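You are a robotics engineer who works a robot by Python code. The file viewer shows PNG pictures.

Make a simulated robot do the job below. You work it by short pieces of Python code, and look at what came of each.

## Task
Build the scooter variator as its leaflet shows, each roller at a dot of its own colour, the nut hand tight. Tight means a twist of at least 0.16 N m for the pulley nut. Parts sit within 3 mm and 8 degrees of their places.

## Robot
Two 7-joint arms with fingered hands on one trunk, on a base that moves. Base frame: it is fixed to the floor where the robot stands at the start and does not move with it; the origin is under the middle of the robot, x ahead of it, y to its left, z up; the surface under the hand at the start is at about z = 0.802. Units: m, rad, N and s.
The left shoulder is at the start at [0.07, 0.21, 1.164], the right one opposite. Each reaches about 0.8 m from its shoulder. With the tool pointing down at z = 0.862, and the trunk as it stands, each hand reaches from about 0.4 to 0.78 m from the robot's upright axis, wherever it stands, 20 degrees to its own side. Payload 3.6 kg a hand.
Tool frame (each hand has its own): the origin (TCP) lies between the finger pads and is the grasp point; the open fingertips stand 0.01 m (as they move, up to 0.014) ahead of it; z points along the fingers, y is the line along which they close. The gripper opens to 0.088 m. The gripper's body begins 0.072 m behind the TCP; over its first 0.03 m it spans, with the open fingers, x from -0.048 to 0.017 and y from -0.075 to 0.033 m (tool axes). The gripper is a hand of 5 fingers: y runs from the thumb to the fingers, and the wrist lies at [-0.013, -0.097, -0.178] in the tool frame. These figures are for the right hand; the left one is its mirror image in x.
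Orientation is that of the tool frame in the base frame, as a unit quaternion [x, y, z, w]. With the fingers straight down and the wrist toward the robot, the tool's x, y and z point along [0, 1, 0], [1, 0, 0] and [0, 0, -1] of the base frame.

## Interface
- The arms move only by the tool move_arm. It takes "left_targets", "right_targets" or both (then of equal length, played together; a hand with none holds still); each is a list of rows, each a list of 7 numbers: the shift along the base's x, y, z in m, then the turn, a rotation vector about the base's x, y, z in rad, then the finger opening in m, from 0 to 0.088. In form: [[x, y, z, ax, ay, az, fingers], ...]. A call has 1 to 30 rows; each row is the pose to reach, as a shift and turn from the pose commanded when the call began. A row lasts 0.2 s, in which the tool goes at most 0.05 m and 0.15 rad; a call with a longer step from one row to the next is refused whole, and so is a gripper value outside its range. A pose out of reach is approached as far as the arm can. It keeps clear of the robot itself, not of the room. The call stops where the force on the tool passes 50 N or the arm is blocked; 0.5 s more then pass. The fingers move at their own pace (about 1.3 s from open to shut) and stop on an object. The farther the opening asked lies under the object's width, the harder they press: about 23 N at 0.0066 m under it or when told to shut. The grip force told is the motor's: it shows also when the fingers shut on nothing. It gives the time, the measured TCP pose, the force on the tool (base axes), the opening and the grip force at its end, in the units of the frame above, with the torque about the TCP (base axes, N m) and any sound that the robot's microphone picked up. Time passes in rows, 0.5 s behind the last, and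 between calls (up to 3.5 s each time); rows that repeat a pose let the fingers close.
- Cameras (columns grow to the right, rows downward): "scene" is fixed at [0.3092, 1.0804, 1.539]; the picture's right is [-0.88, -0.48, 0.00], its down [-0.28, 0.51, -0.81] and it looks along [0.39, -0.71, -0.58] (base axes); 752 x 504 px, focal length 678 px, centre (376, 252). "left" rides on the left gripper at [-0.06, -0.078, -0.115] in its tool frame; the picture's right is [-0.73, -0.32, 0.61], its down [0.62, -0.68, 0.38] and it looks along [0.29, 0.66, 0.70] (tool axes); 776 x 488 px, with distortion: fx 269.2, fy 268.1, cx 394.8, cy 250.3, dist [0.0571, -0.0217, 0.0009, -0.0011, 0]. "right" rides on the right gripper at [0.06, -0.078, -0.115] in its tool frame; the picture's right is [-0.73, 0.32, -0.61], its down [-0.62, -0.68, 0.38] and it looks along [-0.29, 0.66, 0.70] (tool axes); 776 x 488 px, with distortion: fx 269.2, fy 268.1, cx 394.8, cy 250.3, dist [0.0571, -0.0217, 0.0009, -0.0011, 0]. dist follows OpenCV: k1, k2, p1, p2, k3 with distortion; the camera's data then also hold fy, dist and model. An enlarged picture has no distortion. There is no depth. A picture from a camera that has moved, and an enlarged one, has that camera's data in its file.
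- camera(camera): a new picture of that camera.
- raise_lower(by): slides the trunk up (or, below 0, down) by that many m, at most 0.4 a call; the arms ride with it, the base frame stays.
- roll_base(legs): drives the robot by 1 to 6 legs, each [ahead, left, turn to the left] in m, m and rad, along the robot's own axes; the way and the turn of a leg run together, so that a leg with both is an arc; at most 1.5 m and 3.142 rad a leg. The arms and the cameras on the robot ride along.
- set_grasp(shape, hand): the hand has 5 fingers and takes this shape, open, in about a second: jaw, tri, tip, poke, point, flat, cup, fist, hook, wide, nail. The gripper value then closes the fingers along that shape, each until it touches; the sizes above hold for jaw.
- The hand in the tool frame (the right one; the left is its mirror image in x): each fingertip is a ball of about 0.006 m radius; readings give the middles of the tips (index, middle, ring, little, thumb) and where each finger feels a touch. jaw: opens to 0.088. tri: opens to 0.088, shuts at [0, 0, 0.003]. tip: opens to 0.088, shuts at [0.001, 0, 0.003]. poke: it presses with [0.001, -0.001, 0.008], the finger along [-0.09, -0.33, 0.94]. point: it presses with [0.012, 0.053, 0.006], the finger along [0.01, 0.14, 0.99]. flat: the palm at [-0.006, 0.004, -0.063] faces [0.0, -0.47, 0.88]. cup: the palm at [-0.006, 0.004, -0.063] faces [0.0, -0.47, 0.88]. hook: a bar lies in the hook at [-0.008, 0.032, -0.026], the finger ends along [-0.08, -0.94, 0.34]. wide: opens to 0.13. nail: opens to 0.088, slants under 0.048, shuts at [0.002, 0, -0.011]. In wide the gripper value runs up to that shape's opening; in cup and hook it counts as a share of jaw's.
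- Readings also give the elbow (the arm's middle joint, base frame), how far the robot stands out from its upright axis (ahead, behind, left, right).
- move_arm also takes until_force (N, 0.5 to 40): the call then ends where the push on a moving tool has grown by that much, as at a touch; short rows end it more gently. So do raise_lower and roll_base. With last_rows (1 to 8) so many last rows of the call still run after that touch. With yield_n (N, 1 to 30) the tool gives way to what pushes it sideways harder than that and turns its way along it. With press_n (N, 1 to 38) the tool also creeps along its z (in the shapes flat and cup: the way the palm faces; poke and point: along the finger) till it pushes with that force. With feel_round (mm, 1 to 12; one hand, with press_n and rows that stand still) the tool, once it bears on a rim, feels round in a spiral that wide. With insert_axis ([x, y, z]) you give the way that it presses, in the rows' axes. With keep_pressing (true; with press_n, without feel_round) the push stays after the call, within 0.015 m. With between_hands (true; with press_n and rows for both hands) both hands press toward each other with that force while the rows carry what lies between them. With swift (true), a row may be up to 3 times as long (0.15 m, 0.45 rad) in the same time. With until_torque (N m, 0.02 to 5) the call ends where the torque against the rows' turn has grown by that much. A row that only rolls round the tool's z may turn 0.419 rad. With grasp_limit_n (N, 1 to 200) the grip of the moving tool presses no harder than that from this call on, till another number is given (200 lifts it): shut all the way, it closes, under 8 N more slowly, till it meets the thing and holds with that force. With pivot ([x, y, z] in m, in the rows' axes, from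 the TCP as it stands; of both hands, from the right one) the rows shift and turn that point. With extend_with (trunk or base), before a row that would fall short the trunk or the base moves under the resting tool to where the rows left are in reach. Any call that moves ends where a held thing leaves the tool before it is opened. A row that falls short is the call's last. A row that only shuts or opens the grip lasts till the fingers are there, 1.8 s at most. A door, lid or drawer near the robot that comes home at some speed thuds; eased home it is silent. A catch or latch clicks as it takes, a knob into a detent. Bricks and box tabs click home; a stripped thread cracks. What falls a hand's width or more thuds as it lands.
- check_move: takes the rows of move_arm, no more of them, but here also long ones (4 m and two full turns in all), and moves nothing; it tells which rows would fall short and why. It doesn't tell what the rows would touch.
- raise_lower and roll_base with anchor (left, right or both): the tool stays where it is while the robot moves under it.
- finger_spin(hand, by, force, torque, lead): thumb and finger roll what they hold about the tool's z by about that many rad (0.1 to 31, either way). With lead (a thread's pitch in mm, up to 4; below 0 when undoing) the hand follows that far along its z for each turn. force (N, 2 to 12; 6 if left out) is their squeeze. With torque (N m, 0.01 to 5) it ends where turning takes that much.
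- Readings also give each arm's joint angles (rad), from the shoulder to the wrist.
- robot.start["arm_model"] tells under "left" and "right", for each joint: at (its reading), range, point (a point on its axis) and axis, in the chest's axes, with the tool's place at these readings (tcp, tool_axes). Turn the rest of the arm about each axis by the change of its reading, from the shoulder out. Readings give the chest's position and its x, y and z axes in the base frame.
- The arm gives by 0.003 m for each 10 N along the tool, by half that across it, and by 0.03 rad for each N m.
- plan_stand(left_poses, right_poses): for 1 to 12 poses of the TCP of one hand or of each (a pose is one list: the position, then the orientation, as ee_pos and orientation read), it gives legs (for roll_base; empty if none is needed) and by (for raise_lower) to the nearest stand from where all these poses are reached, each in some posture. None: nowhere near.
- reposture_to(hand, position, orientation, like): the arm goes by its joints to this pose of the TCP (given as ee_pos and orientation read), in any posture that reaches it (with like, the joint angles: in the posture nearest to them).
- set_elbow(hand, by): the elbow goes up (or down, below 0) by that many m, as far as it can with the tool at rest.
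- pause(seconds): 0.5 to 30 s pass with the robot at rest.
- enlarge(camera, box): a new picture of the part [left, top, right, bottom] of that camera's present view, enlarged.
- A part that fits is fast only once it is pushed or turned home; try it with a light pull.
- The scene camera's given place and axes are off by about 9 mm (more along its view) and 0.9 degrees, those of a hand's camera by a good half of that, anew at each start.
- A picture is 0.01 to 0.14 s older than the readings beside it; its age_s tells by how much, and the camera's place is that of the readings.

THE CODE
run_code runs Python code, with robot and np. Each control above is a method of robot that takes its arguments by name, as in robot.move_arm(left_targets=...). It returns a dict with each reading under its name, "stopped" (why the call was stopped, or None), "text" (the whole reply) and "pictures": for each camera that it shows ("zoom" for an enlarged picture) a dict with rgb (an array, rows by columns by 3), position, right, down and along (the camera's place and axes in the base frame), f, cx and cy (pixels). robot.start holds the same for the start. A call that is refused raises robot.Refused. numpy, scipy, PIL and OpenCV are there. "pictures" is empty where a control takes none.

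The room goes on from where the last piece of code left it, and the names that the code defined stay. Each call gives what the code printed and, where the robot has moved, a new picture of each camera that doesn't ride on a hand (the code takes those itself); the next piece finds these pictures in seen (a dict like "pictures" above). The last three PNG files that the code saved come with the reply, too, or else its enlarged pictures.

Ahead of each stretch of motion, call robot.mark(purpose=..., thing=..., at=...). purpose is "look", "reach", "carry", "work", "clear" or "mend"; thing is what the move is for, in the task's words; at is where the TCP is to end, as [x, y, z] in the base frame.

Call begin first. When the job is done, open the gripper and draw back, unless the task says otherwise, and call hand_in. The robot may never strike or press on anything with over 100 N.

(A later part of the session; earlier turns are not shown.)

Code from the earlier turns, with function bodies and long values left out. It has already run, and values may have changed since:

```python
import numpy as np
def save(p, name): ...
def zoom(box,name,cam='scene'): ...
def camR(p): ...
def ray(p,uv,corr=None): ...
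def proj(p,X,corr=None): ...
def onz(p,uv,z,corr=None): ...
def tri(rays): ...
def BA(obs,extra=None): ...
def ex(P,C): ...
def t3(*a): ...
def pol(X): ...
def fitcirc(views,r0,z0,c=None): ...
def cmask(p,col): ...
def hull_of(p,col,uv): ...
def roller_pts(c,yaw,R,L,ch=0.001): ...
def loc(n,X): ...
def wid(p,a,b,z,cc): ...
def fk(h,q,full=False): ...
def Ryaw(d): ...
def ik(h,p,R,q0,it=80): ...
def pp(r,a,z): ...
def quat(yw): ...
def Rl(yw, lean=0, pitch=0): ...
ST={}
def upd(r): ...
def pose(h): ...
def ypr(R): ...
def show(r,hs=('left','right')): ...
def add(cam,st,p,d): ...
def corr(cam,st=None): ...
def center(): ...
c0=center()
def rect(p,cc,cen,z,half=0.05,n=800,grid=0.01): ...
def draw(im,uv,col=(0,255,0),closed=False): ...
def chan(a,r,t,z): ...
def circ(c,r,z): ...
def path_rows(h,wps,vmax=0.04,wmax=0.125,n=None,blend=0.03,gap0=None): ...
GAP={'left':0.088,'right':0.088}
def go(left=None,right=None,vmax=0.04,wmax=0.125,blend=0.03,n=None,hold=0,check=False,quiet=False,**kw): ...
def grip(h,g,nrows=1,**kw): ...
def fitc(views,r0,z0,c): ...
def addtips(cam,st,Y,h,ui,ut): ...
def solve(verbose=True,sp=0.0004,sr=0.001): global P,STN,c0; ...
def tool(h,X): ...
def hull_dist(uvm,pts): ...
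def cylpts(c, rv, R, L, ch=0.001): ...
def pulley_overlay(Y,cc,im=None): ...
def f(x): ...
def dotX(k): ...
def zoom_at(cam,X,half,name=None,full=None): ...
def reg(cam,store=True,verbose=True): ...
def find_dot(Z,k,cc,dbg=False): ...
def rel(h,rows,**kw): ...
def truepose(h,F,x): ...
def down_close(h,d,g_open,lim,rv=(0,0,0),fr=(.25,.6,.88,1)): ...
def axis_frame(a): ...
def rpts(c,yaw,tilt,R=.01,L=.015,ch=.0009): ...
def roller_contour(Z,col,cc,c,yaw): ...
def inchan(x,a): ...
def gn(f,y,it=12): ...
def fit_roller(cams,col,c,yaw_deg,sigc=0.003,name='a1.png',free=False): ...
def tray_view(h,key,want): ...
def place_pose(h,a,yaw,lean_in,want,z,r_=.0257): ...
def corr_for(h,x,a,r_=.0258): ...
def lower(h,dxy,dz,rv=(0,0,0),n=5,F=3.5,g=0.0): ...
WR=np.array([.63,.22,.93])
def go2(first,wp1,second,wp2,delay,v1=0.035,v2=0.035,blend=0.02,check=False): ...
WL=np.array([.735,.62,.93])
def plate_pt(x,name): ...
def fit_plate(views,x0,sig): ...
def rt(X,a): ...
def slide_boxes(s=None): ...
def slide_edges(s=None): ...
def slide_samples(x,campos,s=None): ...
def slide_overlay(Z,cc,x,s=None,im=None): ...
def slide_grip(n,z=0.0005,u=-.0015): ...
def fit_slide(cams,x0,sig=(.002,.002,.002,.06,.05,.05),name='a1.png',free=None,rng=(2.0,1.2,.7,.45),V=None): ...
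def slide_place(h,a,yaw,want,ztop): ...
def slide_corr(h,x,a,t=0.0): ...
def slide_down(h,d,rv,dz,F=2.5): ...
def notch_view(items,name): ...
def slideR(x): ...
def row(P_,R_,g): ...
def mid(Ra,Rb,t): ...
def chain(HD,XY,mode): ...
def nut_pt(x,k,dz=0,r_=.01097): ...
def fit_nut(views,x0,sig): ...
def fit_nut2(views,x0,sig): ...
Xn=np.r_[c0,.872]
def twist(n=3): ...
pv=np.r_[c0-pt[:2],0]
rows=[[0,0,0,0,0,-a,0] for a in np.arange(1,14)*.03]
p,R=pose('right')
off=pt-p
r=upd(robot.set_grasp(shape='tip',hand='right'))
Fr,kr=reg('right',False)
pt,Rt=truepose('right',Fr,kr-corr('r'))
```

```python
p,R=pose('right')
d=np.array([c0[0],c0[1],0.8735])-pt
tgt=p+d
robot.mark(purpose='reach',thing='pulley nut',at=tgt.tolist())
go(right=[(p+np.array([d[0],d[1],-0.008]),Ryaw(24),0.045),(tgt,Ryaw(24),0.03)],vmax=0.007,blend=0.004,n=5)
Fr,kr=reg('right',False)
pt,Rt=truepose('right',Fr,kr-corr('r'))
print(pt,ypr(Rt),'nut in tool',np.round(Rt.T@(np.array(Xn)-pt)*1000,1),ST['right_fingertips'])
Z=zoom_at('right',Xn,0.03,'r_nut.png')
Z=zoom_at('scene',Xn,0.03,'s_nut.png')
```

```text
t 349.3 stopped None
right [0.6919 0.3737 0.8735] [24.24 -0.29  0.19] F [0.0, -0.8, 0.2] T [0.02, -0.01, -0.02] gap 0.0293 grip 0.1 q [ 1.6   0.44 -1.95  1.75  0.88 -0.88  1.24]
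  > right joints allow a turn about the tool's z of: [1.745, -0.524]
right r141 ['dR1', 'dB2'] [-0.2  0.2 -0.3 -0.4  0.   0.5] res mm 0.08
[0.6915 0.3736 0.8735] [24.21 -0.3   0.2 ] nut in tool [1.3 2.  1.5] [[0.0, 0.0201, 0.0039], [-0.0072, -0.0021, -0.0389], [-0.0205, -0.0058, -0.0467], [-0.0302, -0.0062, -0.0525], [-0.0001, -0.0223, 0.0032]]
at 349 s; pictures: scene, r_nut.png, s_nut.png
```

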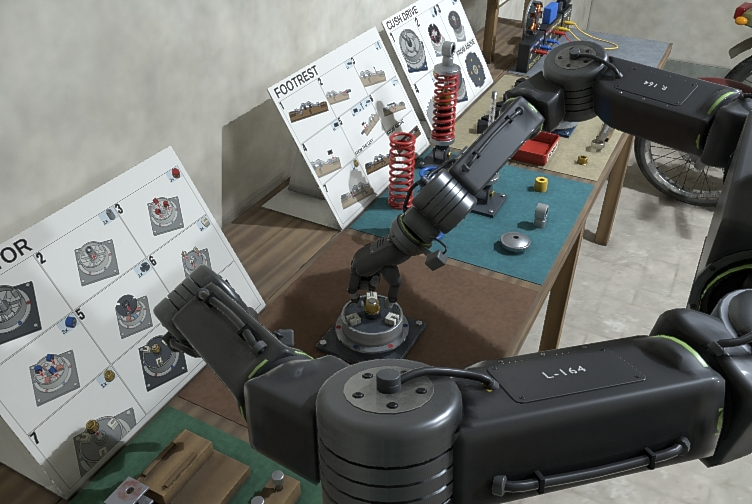

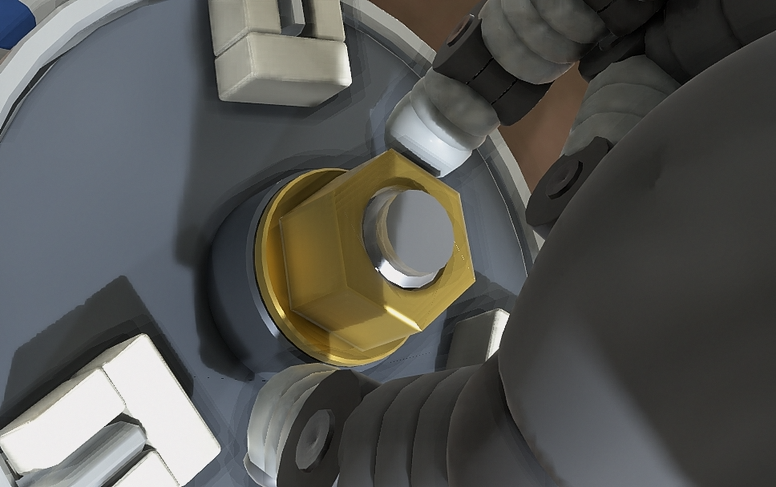

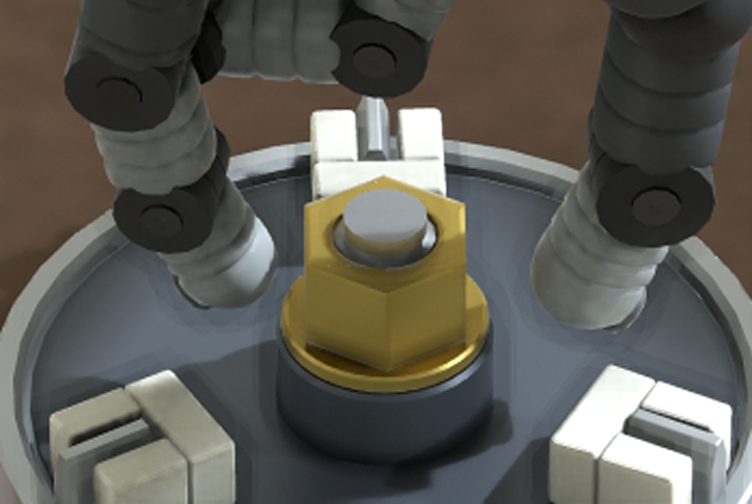

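```python
d=Rt[:,0]*0.0012+Rt[:,1]*0.0024; d[2]=0
robot.mark(purpose='reach',thing='pulley nut',at=(pose('right')[0]+d).tolist())
rel('right',[list(d)+[0,0,0,0.022],list(d)+[0,0,0,0.0]],grasp_limit_n=30)
Fr,kr=reg('right',False)
pt,Rt=truepose('right',Fr,kr-corr('r'))
print(pt,ypr(Rt),'nut in tool',np.round(Rt.T@(np.array(Xn)-pt)*1000,1),ST['right_fingertips'])
twist(1)
Z=zoom_at('right',Xn,0.03,'r_nut.png')
Z=zoom_at('scene',Xn,0.025,'s_nut.png')
```

```text
t 350.7 stopped None
right [0.6931 0.3764 0.8731] [24.24 -0.29  0.19] F [-1.6, -0.2, -0.5] T [0.0, 0.0, 0.04] gap 0.0166 grip 23.2 q [ 1.6   0.43 -1.95  1.74  0.88 -0.88  1.23]
  > right_touch: [[0.0011, 0.0097, 0.0022], -, -, -, [0.0017, -0.0102, 0.002]]
  > right joints allow a turn about the tool's z of: [1.745, -0.524]
right r142 ['dR1', 'dB2'] [-0.3  0.  -0.9 -0.2 -0.2  0.1] res mm 0.04
[0.6923 0.3765 0.8735] [24.24 -0.3   0.19] nut in tool [-0.9  0.1  1.5] [[0.0013, 0.0109, 0.0011], [-0.0075, -0.0027, -0.0454], [-0.0207, -0.0057, -0.0509], [-0.03, -0.0073, -0.0556], [0.0, -0.0131, 0.0015]]
offset [-0.4  0.8] F [-1.6 -0.2 -0.5] twist [0.041] mean 0.04140446280345219
at 351 s; pictures: scene, r_nut.png, s_nut.png
```

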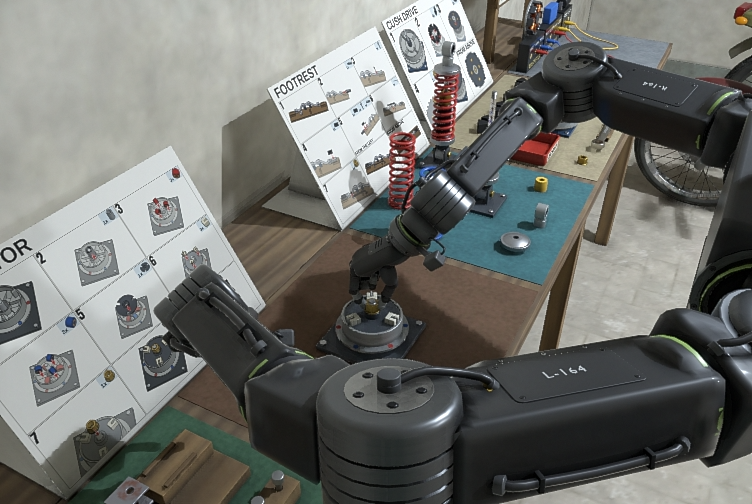

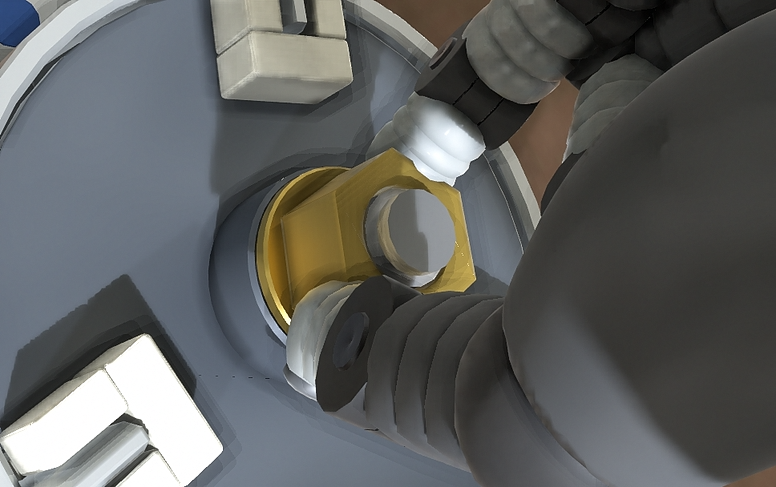

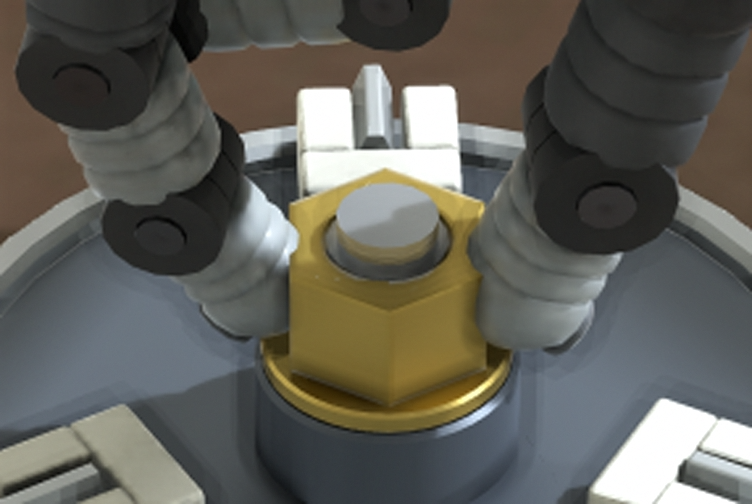

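```python
robot.mark(purpose='work',thing='pulley nut',at=pose('right')[0].tolist())
rows=[[0,0,0,0,0,-0.03*(i+1),0.0] for i in range(9)]
r=rel('right',rows,until_torque=0.2)
twist(1); print(ST['right_fingertips'])
Z=zoom_at('right',Xn,0.03,'r_nut.png')
Z=zoom_at('scene',Xn,0.025,'s_nut.png')
```

```text
t 353.0 stopped None
right [0.6926 0.3762 0.8731] [ 9.01 -0.07 -0.09] F [0.8, 2.8, 0.0] T [0.01, 0.01, 0.15] gap 0.0156 grip 22.9 q [ 1.57  0.38 -1.9   1.74  0.82 -1.1   1.5 ]
  > right_touch: [[-0.001, 0.0085, 0.0026], -, -, -, [-0.0022, -0.0111, 0.0025]]
  > right joints allow a turn about the tool's z of: [1.571, -0.698]
offset [-0.7  0.6] F [0.8 2.8 0. ] twist [0.148] mean 0.14752982314641935
[[0.0013, 0.0109, 0.0011], [-0.0074, -0.0011, -0.0497], [-0.021, -0.0042, -0.0547], [-0.031, -0.0047, -0.0591], [-0.0033, -0.0141, 0.0017]]
at 353 s; pictures: scene, r_nut.png, s_nut.png
```

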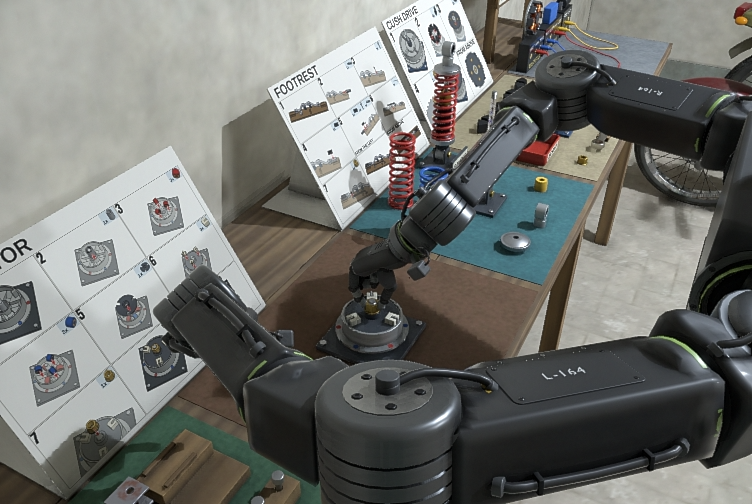

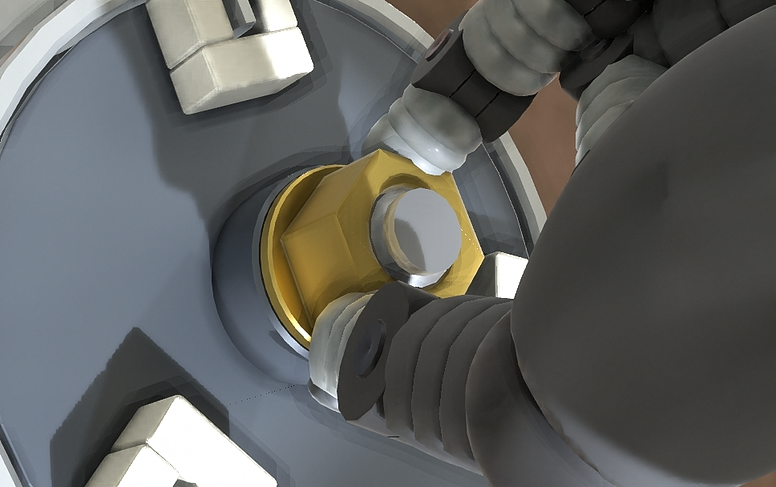

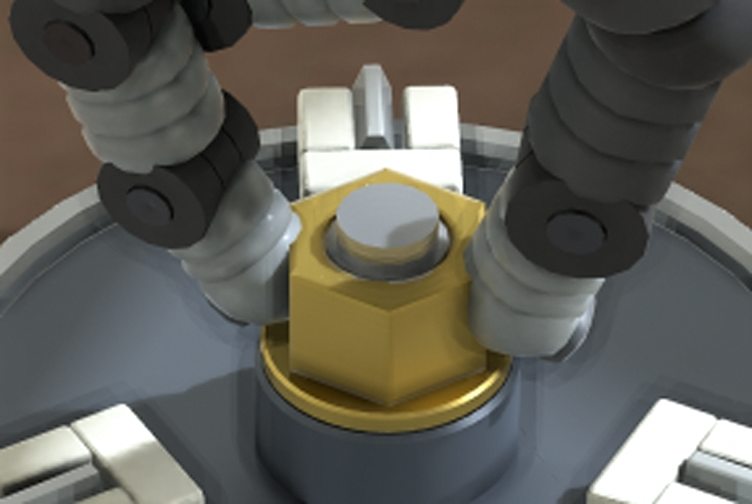

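```python
rows=[[0,0,0,0,0,-0.03*(i+1),0.0] for i in range(5)]
r=rel('right',rows,until_torque=0.12)
twist(1); print(ST['right_fingertips'])
Z=zoom_at('right',Xn,0.03,'r_nut.png')
Z=zoom_at('scene',Xn,0.025,'s_nut.png')
```

```text
t 354.6 stopped stopped in row 5 (right hand): the torque grew by the amount asked; the commanded pose is now the measured one
right [0.6927 0.3764 0.8731] [2.68 0.   0.  ] F [1.9, 1.3, -0.3] T [-0.02, -0.04, 0.25] gap 0.0151 grip 22.8 q [ 1.56  0.35 -1.89  1.73  0.82 -1.19  1.59]
  > right_touch: [[0.0002, 0.009, 0.0021], -, -, -, [-0.0021, -0.0101, 0.0006]]
  > right joints allow a turn about the tool's z of: [1.396, -0.873]
  > stopped in row 5 (right hand): the torque grew by the amount asked; the commanded pose is now the measured one
offset [-0.6 -0.1] F [ 1.9  1.3 -0.3] twist [0.249] mean 0.2492760200318099
[[0.0013, 0.0109, 0.0011], [-0.0074, -0.0011, -0.0497], [-0.021, -0.0042, -0.0547], [-0.031, -0.0047, -0.0591], [-0.0042, -0.013, 0.001]]
at 355 s; pictures: scene, r_nut.png, s_nut.png
```

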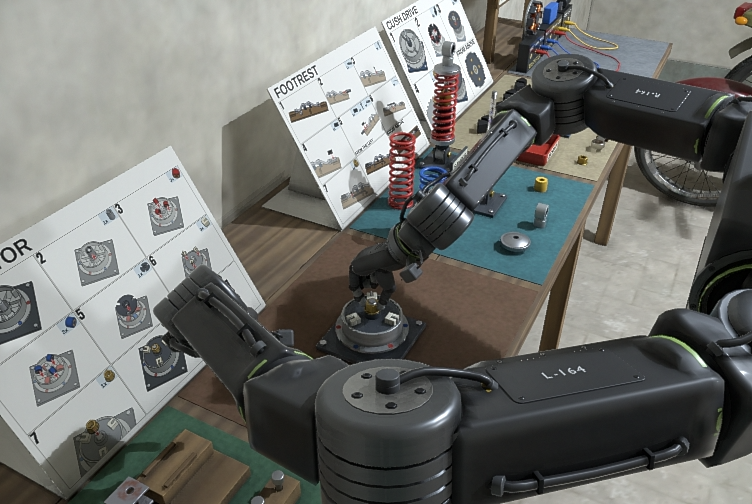

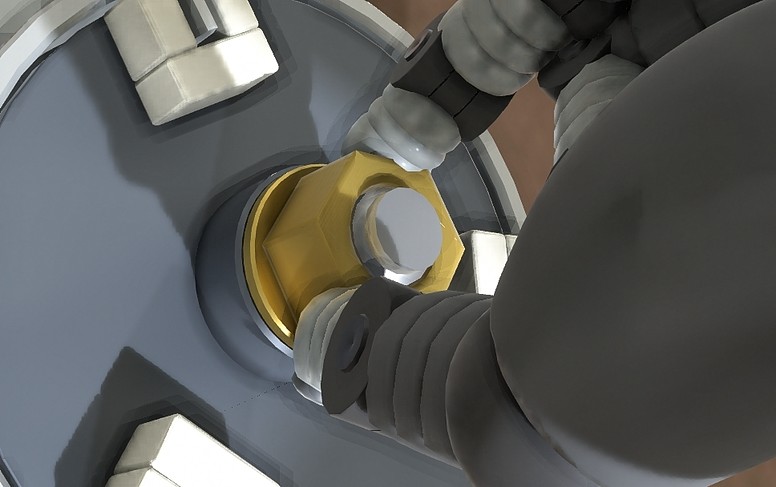

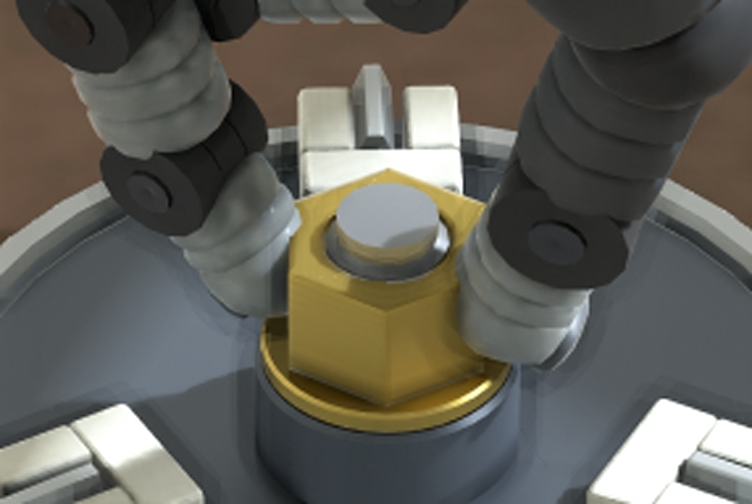

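```python
p,R=pose('right')
robot.mark(purpose='clear',thing='pulley nut',at=[0.63,0.25,0.95])
grip('right',0.04)
print(ST['right_finger_force'],ST['right_finger_gap'])
Z=zoom_at('scene',Xn,0.03,'s_nut.png')
go(right=[(p+[0,0,0.045],None,0.05),(np.array([0.63,0.25,0.95]),Ryaw(25),0.06)],check=True)
```

```text
t 356.4 stopped None
right [0.6922 0.3762 0.8734] [ 2.27 -0.24 -0.09] F [0.3, -0.1, 0.1] T [-0.01, 0.0, -0.02] gap 0.04 grip 0.1 q [ 1.56  0.35 -1.89  1.73  0.82 -1.19  1.59]
  > left_mean force: [0.21, -0.01, 0.02]
  > right_mean force: [0.27, 0.12, -0.3]
  > right joints allow a turn about the tool's z of: [1.396, -0.873]
  tips [[0.0005, 0.0266, 0.0033], [-0.0066, -0.003, -0.0395], [-0.0215, -0.0066, -0.048], [-0.0302, -0.006, -0.0546], [-0.0002, -0.0267, 0.0028]]
0.1 0.04
every row is in reach
right fingertips at the last pose, as now bent (base frame): [[0.655, 0.262, 0.946], [0.632, 0.243, 0.989], [0.635, 0.229, 0.997], [0.639, 0.22, 1.003], [0.607, 0.239, 0.946]]
at 356 s; pictures: scene, s_nut.png
```

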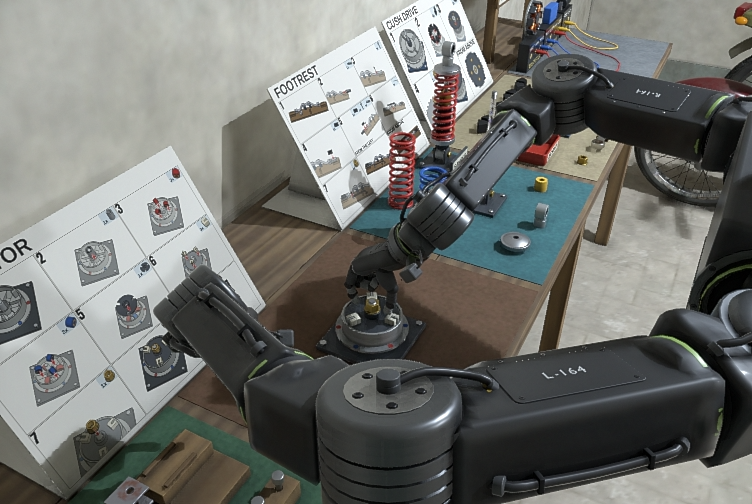

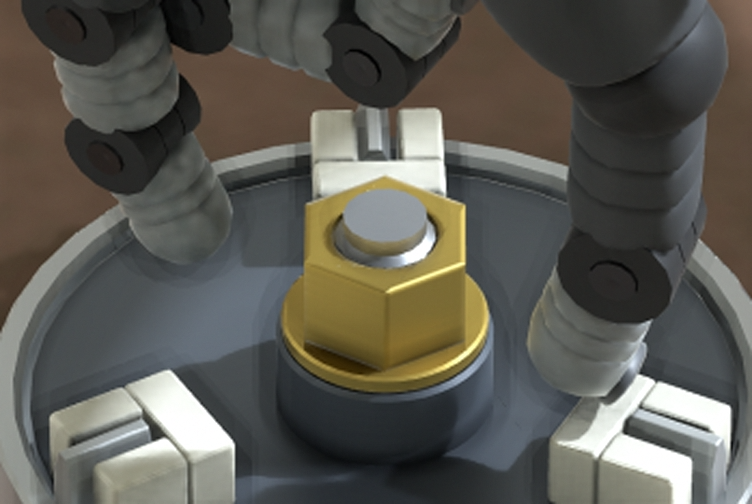

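```python
print(WL,WR,pose('left')[0],ypr(pose('left')[1]))
Fl=robot.camera(camera='left')['pictures']['left']; save(Fl,'l_full.png')
pl,Rl=pose('left')
go(left=[(pl+[-0.05,-0.01,0.02],None,0.088)],right=[(p+[0,0,0.045],None,0.05),(np.array(WR),Ryaw(30),0.088)],check=True)
```

```text
[0.735 0.62  0.93 ] [0.63 0.22 0.93] [0.735  0.6201 0.9273] [-60.2   0.    0. ]
every row is in reach
left fingertips at the last pose, as now bent (base frame): [[0.695, 0.592, 0.944], [0.689, 0.617, 0.988], [0.7, 0.626, 0.994], [0.708, 0.632, 1.0], [0.675, 0.628, 0.945]]
right fingertips at the last pose, as now bent (base frame): [[0.654, 0.234, 0.926], [0.632, 0.213, 0.969], [0.637, 0.199, 0.977], [0.642, 0.191, 0.983], [0.608, 0.207, 0.926]]
at 356 s; pictures: scene, l_full.png
```

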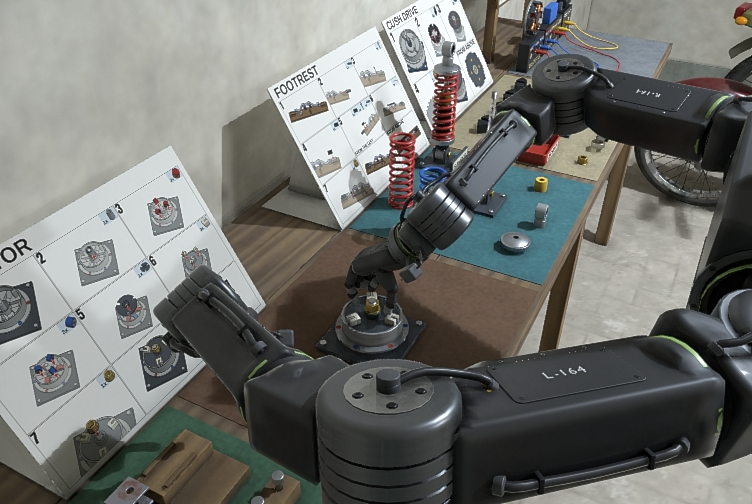

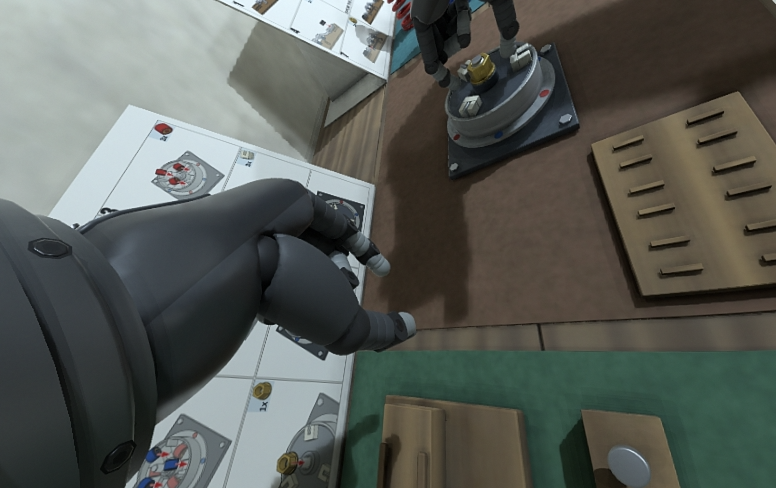

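```python
robot.mark(purpose='clear',thing='pulley nut',at=list(map(float,WR)))
go(left=[(pl,None,0.088)],right=[(p+[0,0,0.05],None,0.042),(np.array(WR),Ryaw(35),0.088)],vmax=0.028,blend=0.015)
Z=zoom_at('scene',Xn,0.025,'s_nut.png')
Z=zoom_at('scene',[c0[0],c0[1],0.845],0.085,'s_all.png')
Z=zoom_at('right',[c0[0],c0[1],0.845],0.085,'r_all.png')
```

```text
t 359.0 stopped None
left [0.7347 0.6199 0.9275] [-60.2   0.    0. ] F [0.1, 0.5, 1.2] T [0.05, -0.02, 0.01] gap 0.078 grip 0.1 q [ 1.71  0.9  -1.95  1.42  2.17 -0.81 -0.8 ]
right [0.6291 0.2199 0.9302] [35.08 -0.05  0.15] F [-0.1, -0.4, 0.3] T [-0.01, -0.01, -0.02] gap 0.0858 grip 0.0 q [ 1.77  1.05 -1.97  2.13  1.14 -0.77  0.67]
  > left joints allow a turn about the tool's z of: [0.698, -0.349]
  > right joints allow a turn about the tool's z of: [2.443, -2.094]
at 360 s; pictures: scene, s_nut.png, s_all.png, r_all.png
```

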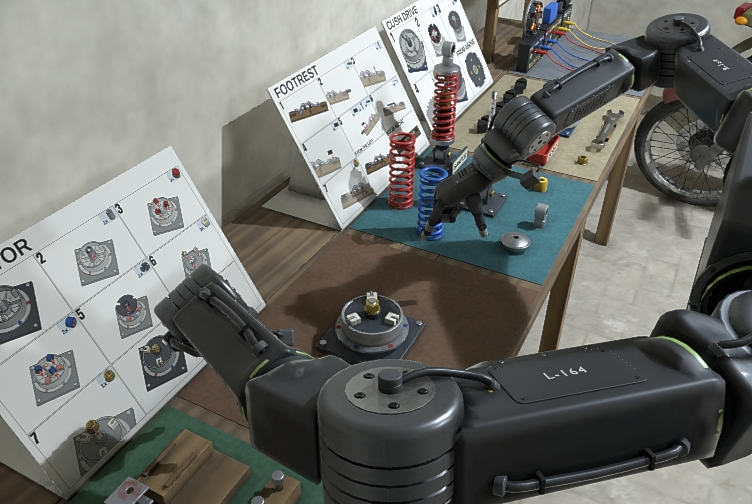

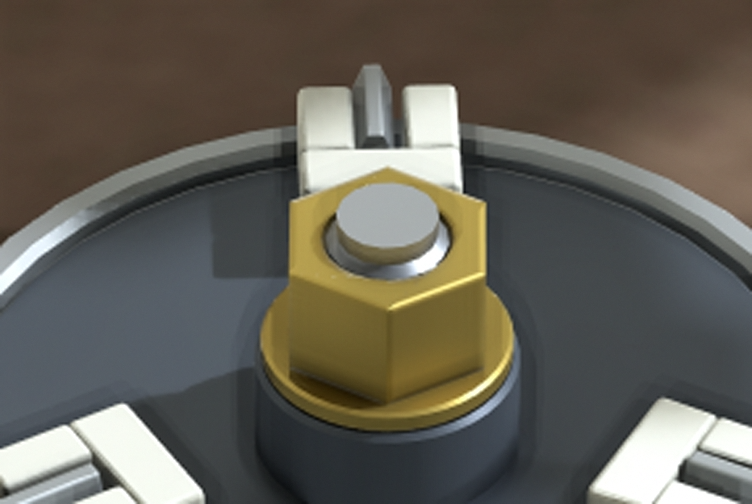

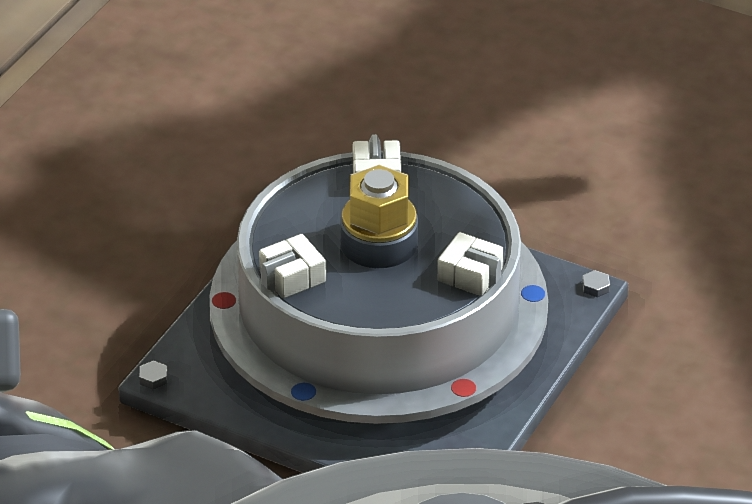

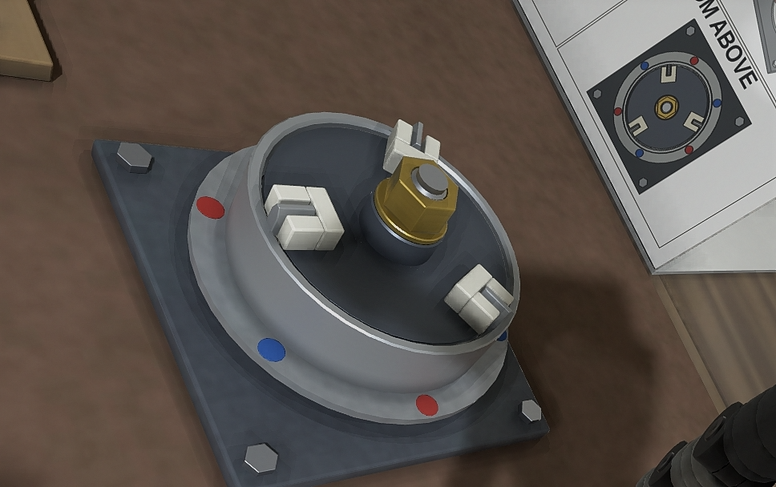

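```python
from PIL import Image
A=robot.start['pictures']['scene']['rgb']; B=robot.camera(camera='scene')['pictures']['scene']['rgb']
Image.fromarray(np.vstack([A,B]).astype(np.uint8)).save('cmp.png')
Fl=robot.camera(camera='left')['pictures']['left']; save(Fl,'l_full.png')
Fr_=robot.camera(camera='right')['pictures']['right']; save(Fr_,'r_full.png')
```

```text
at 363 s; pictures: cmp.png, l_full.png, r_full.png
```

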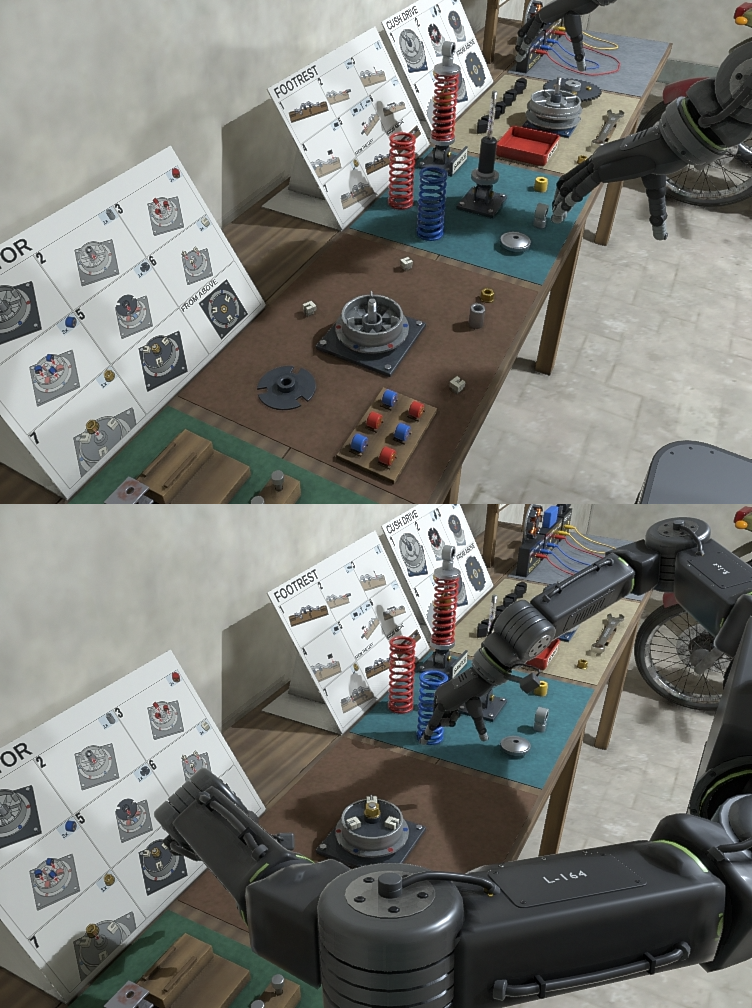

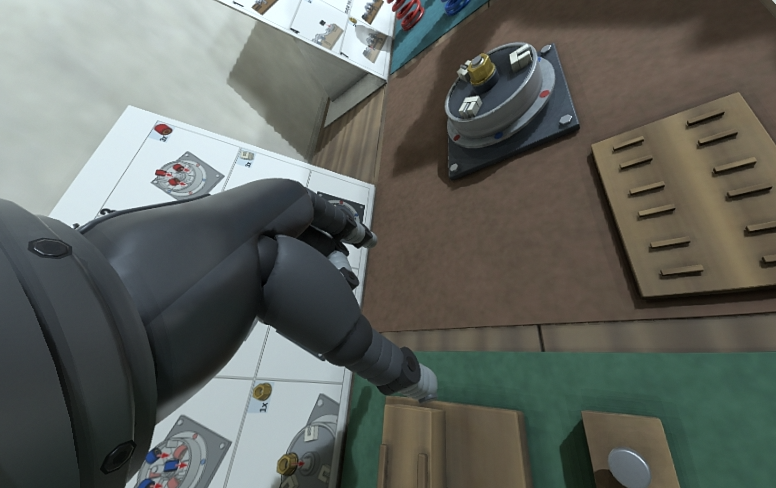

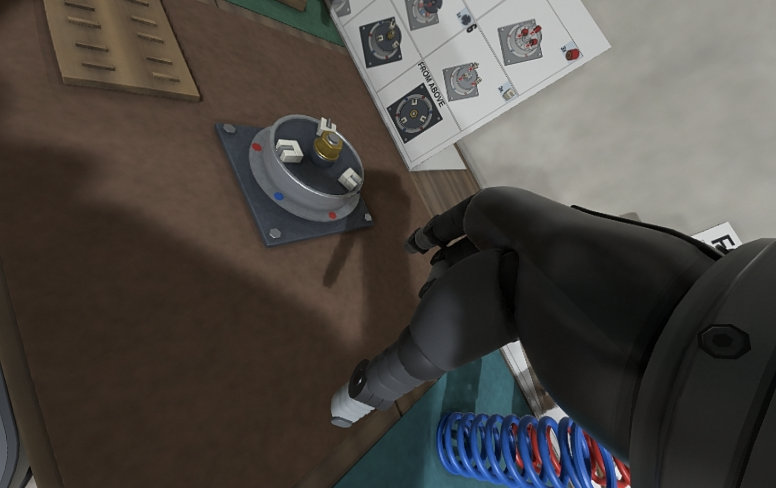

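Request:
hand_in()

```text
Handed in.
```

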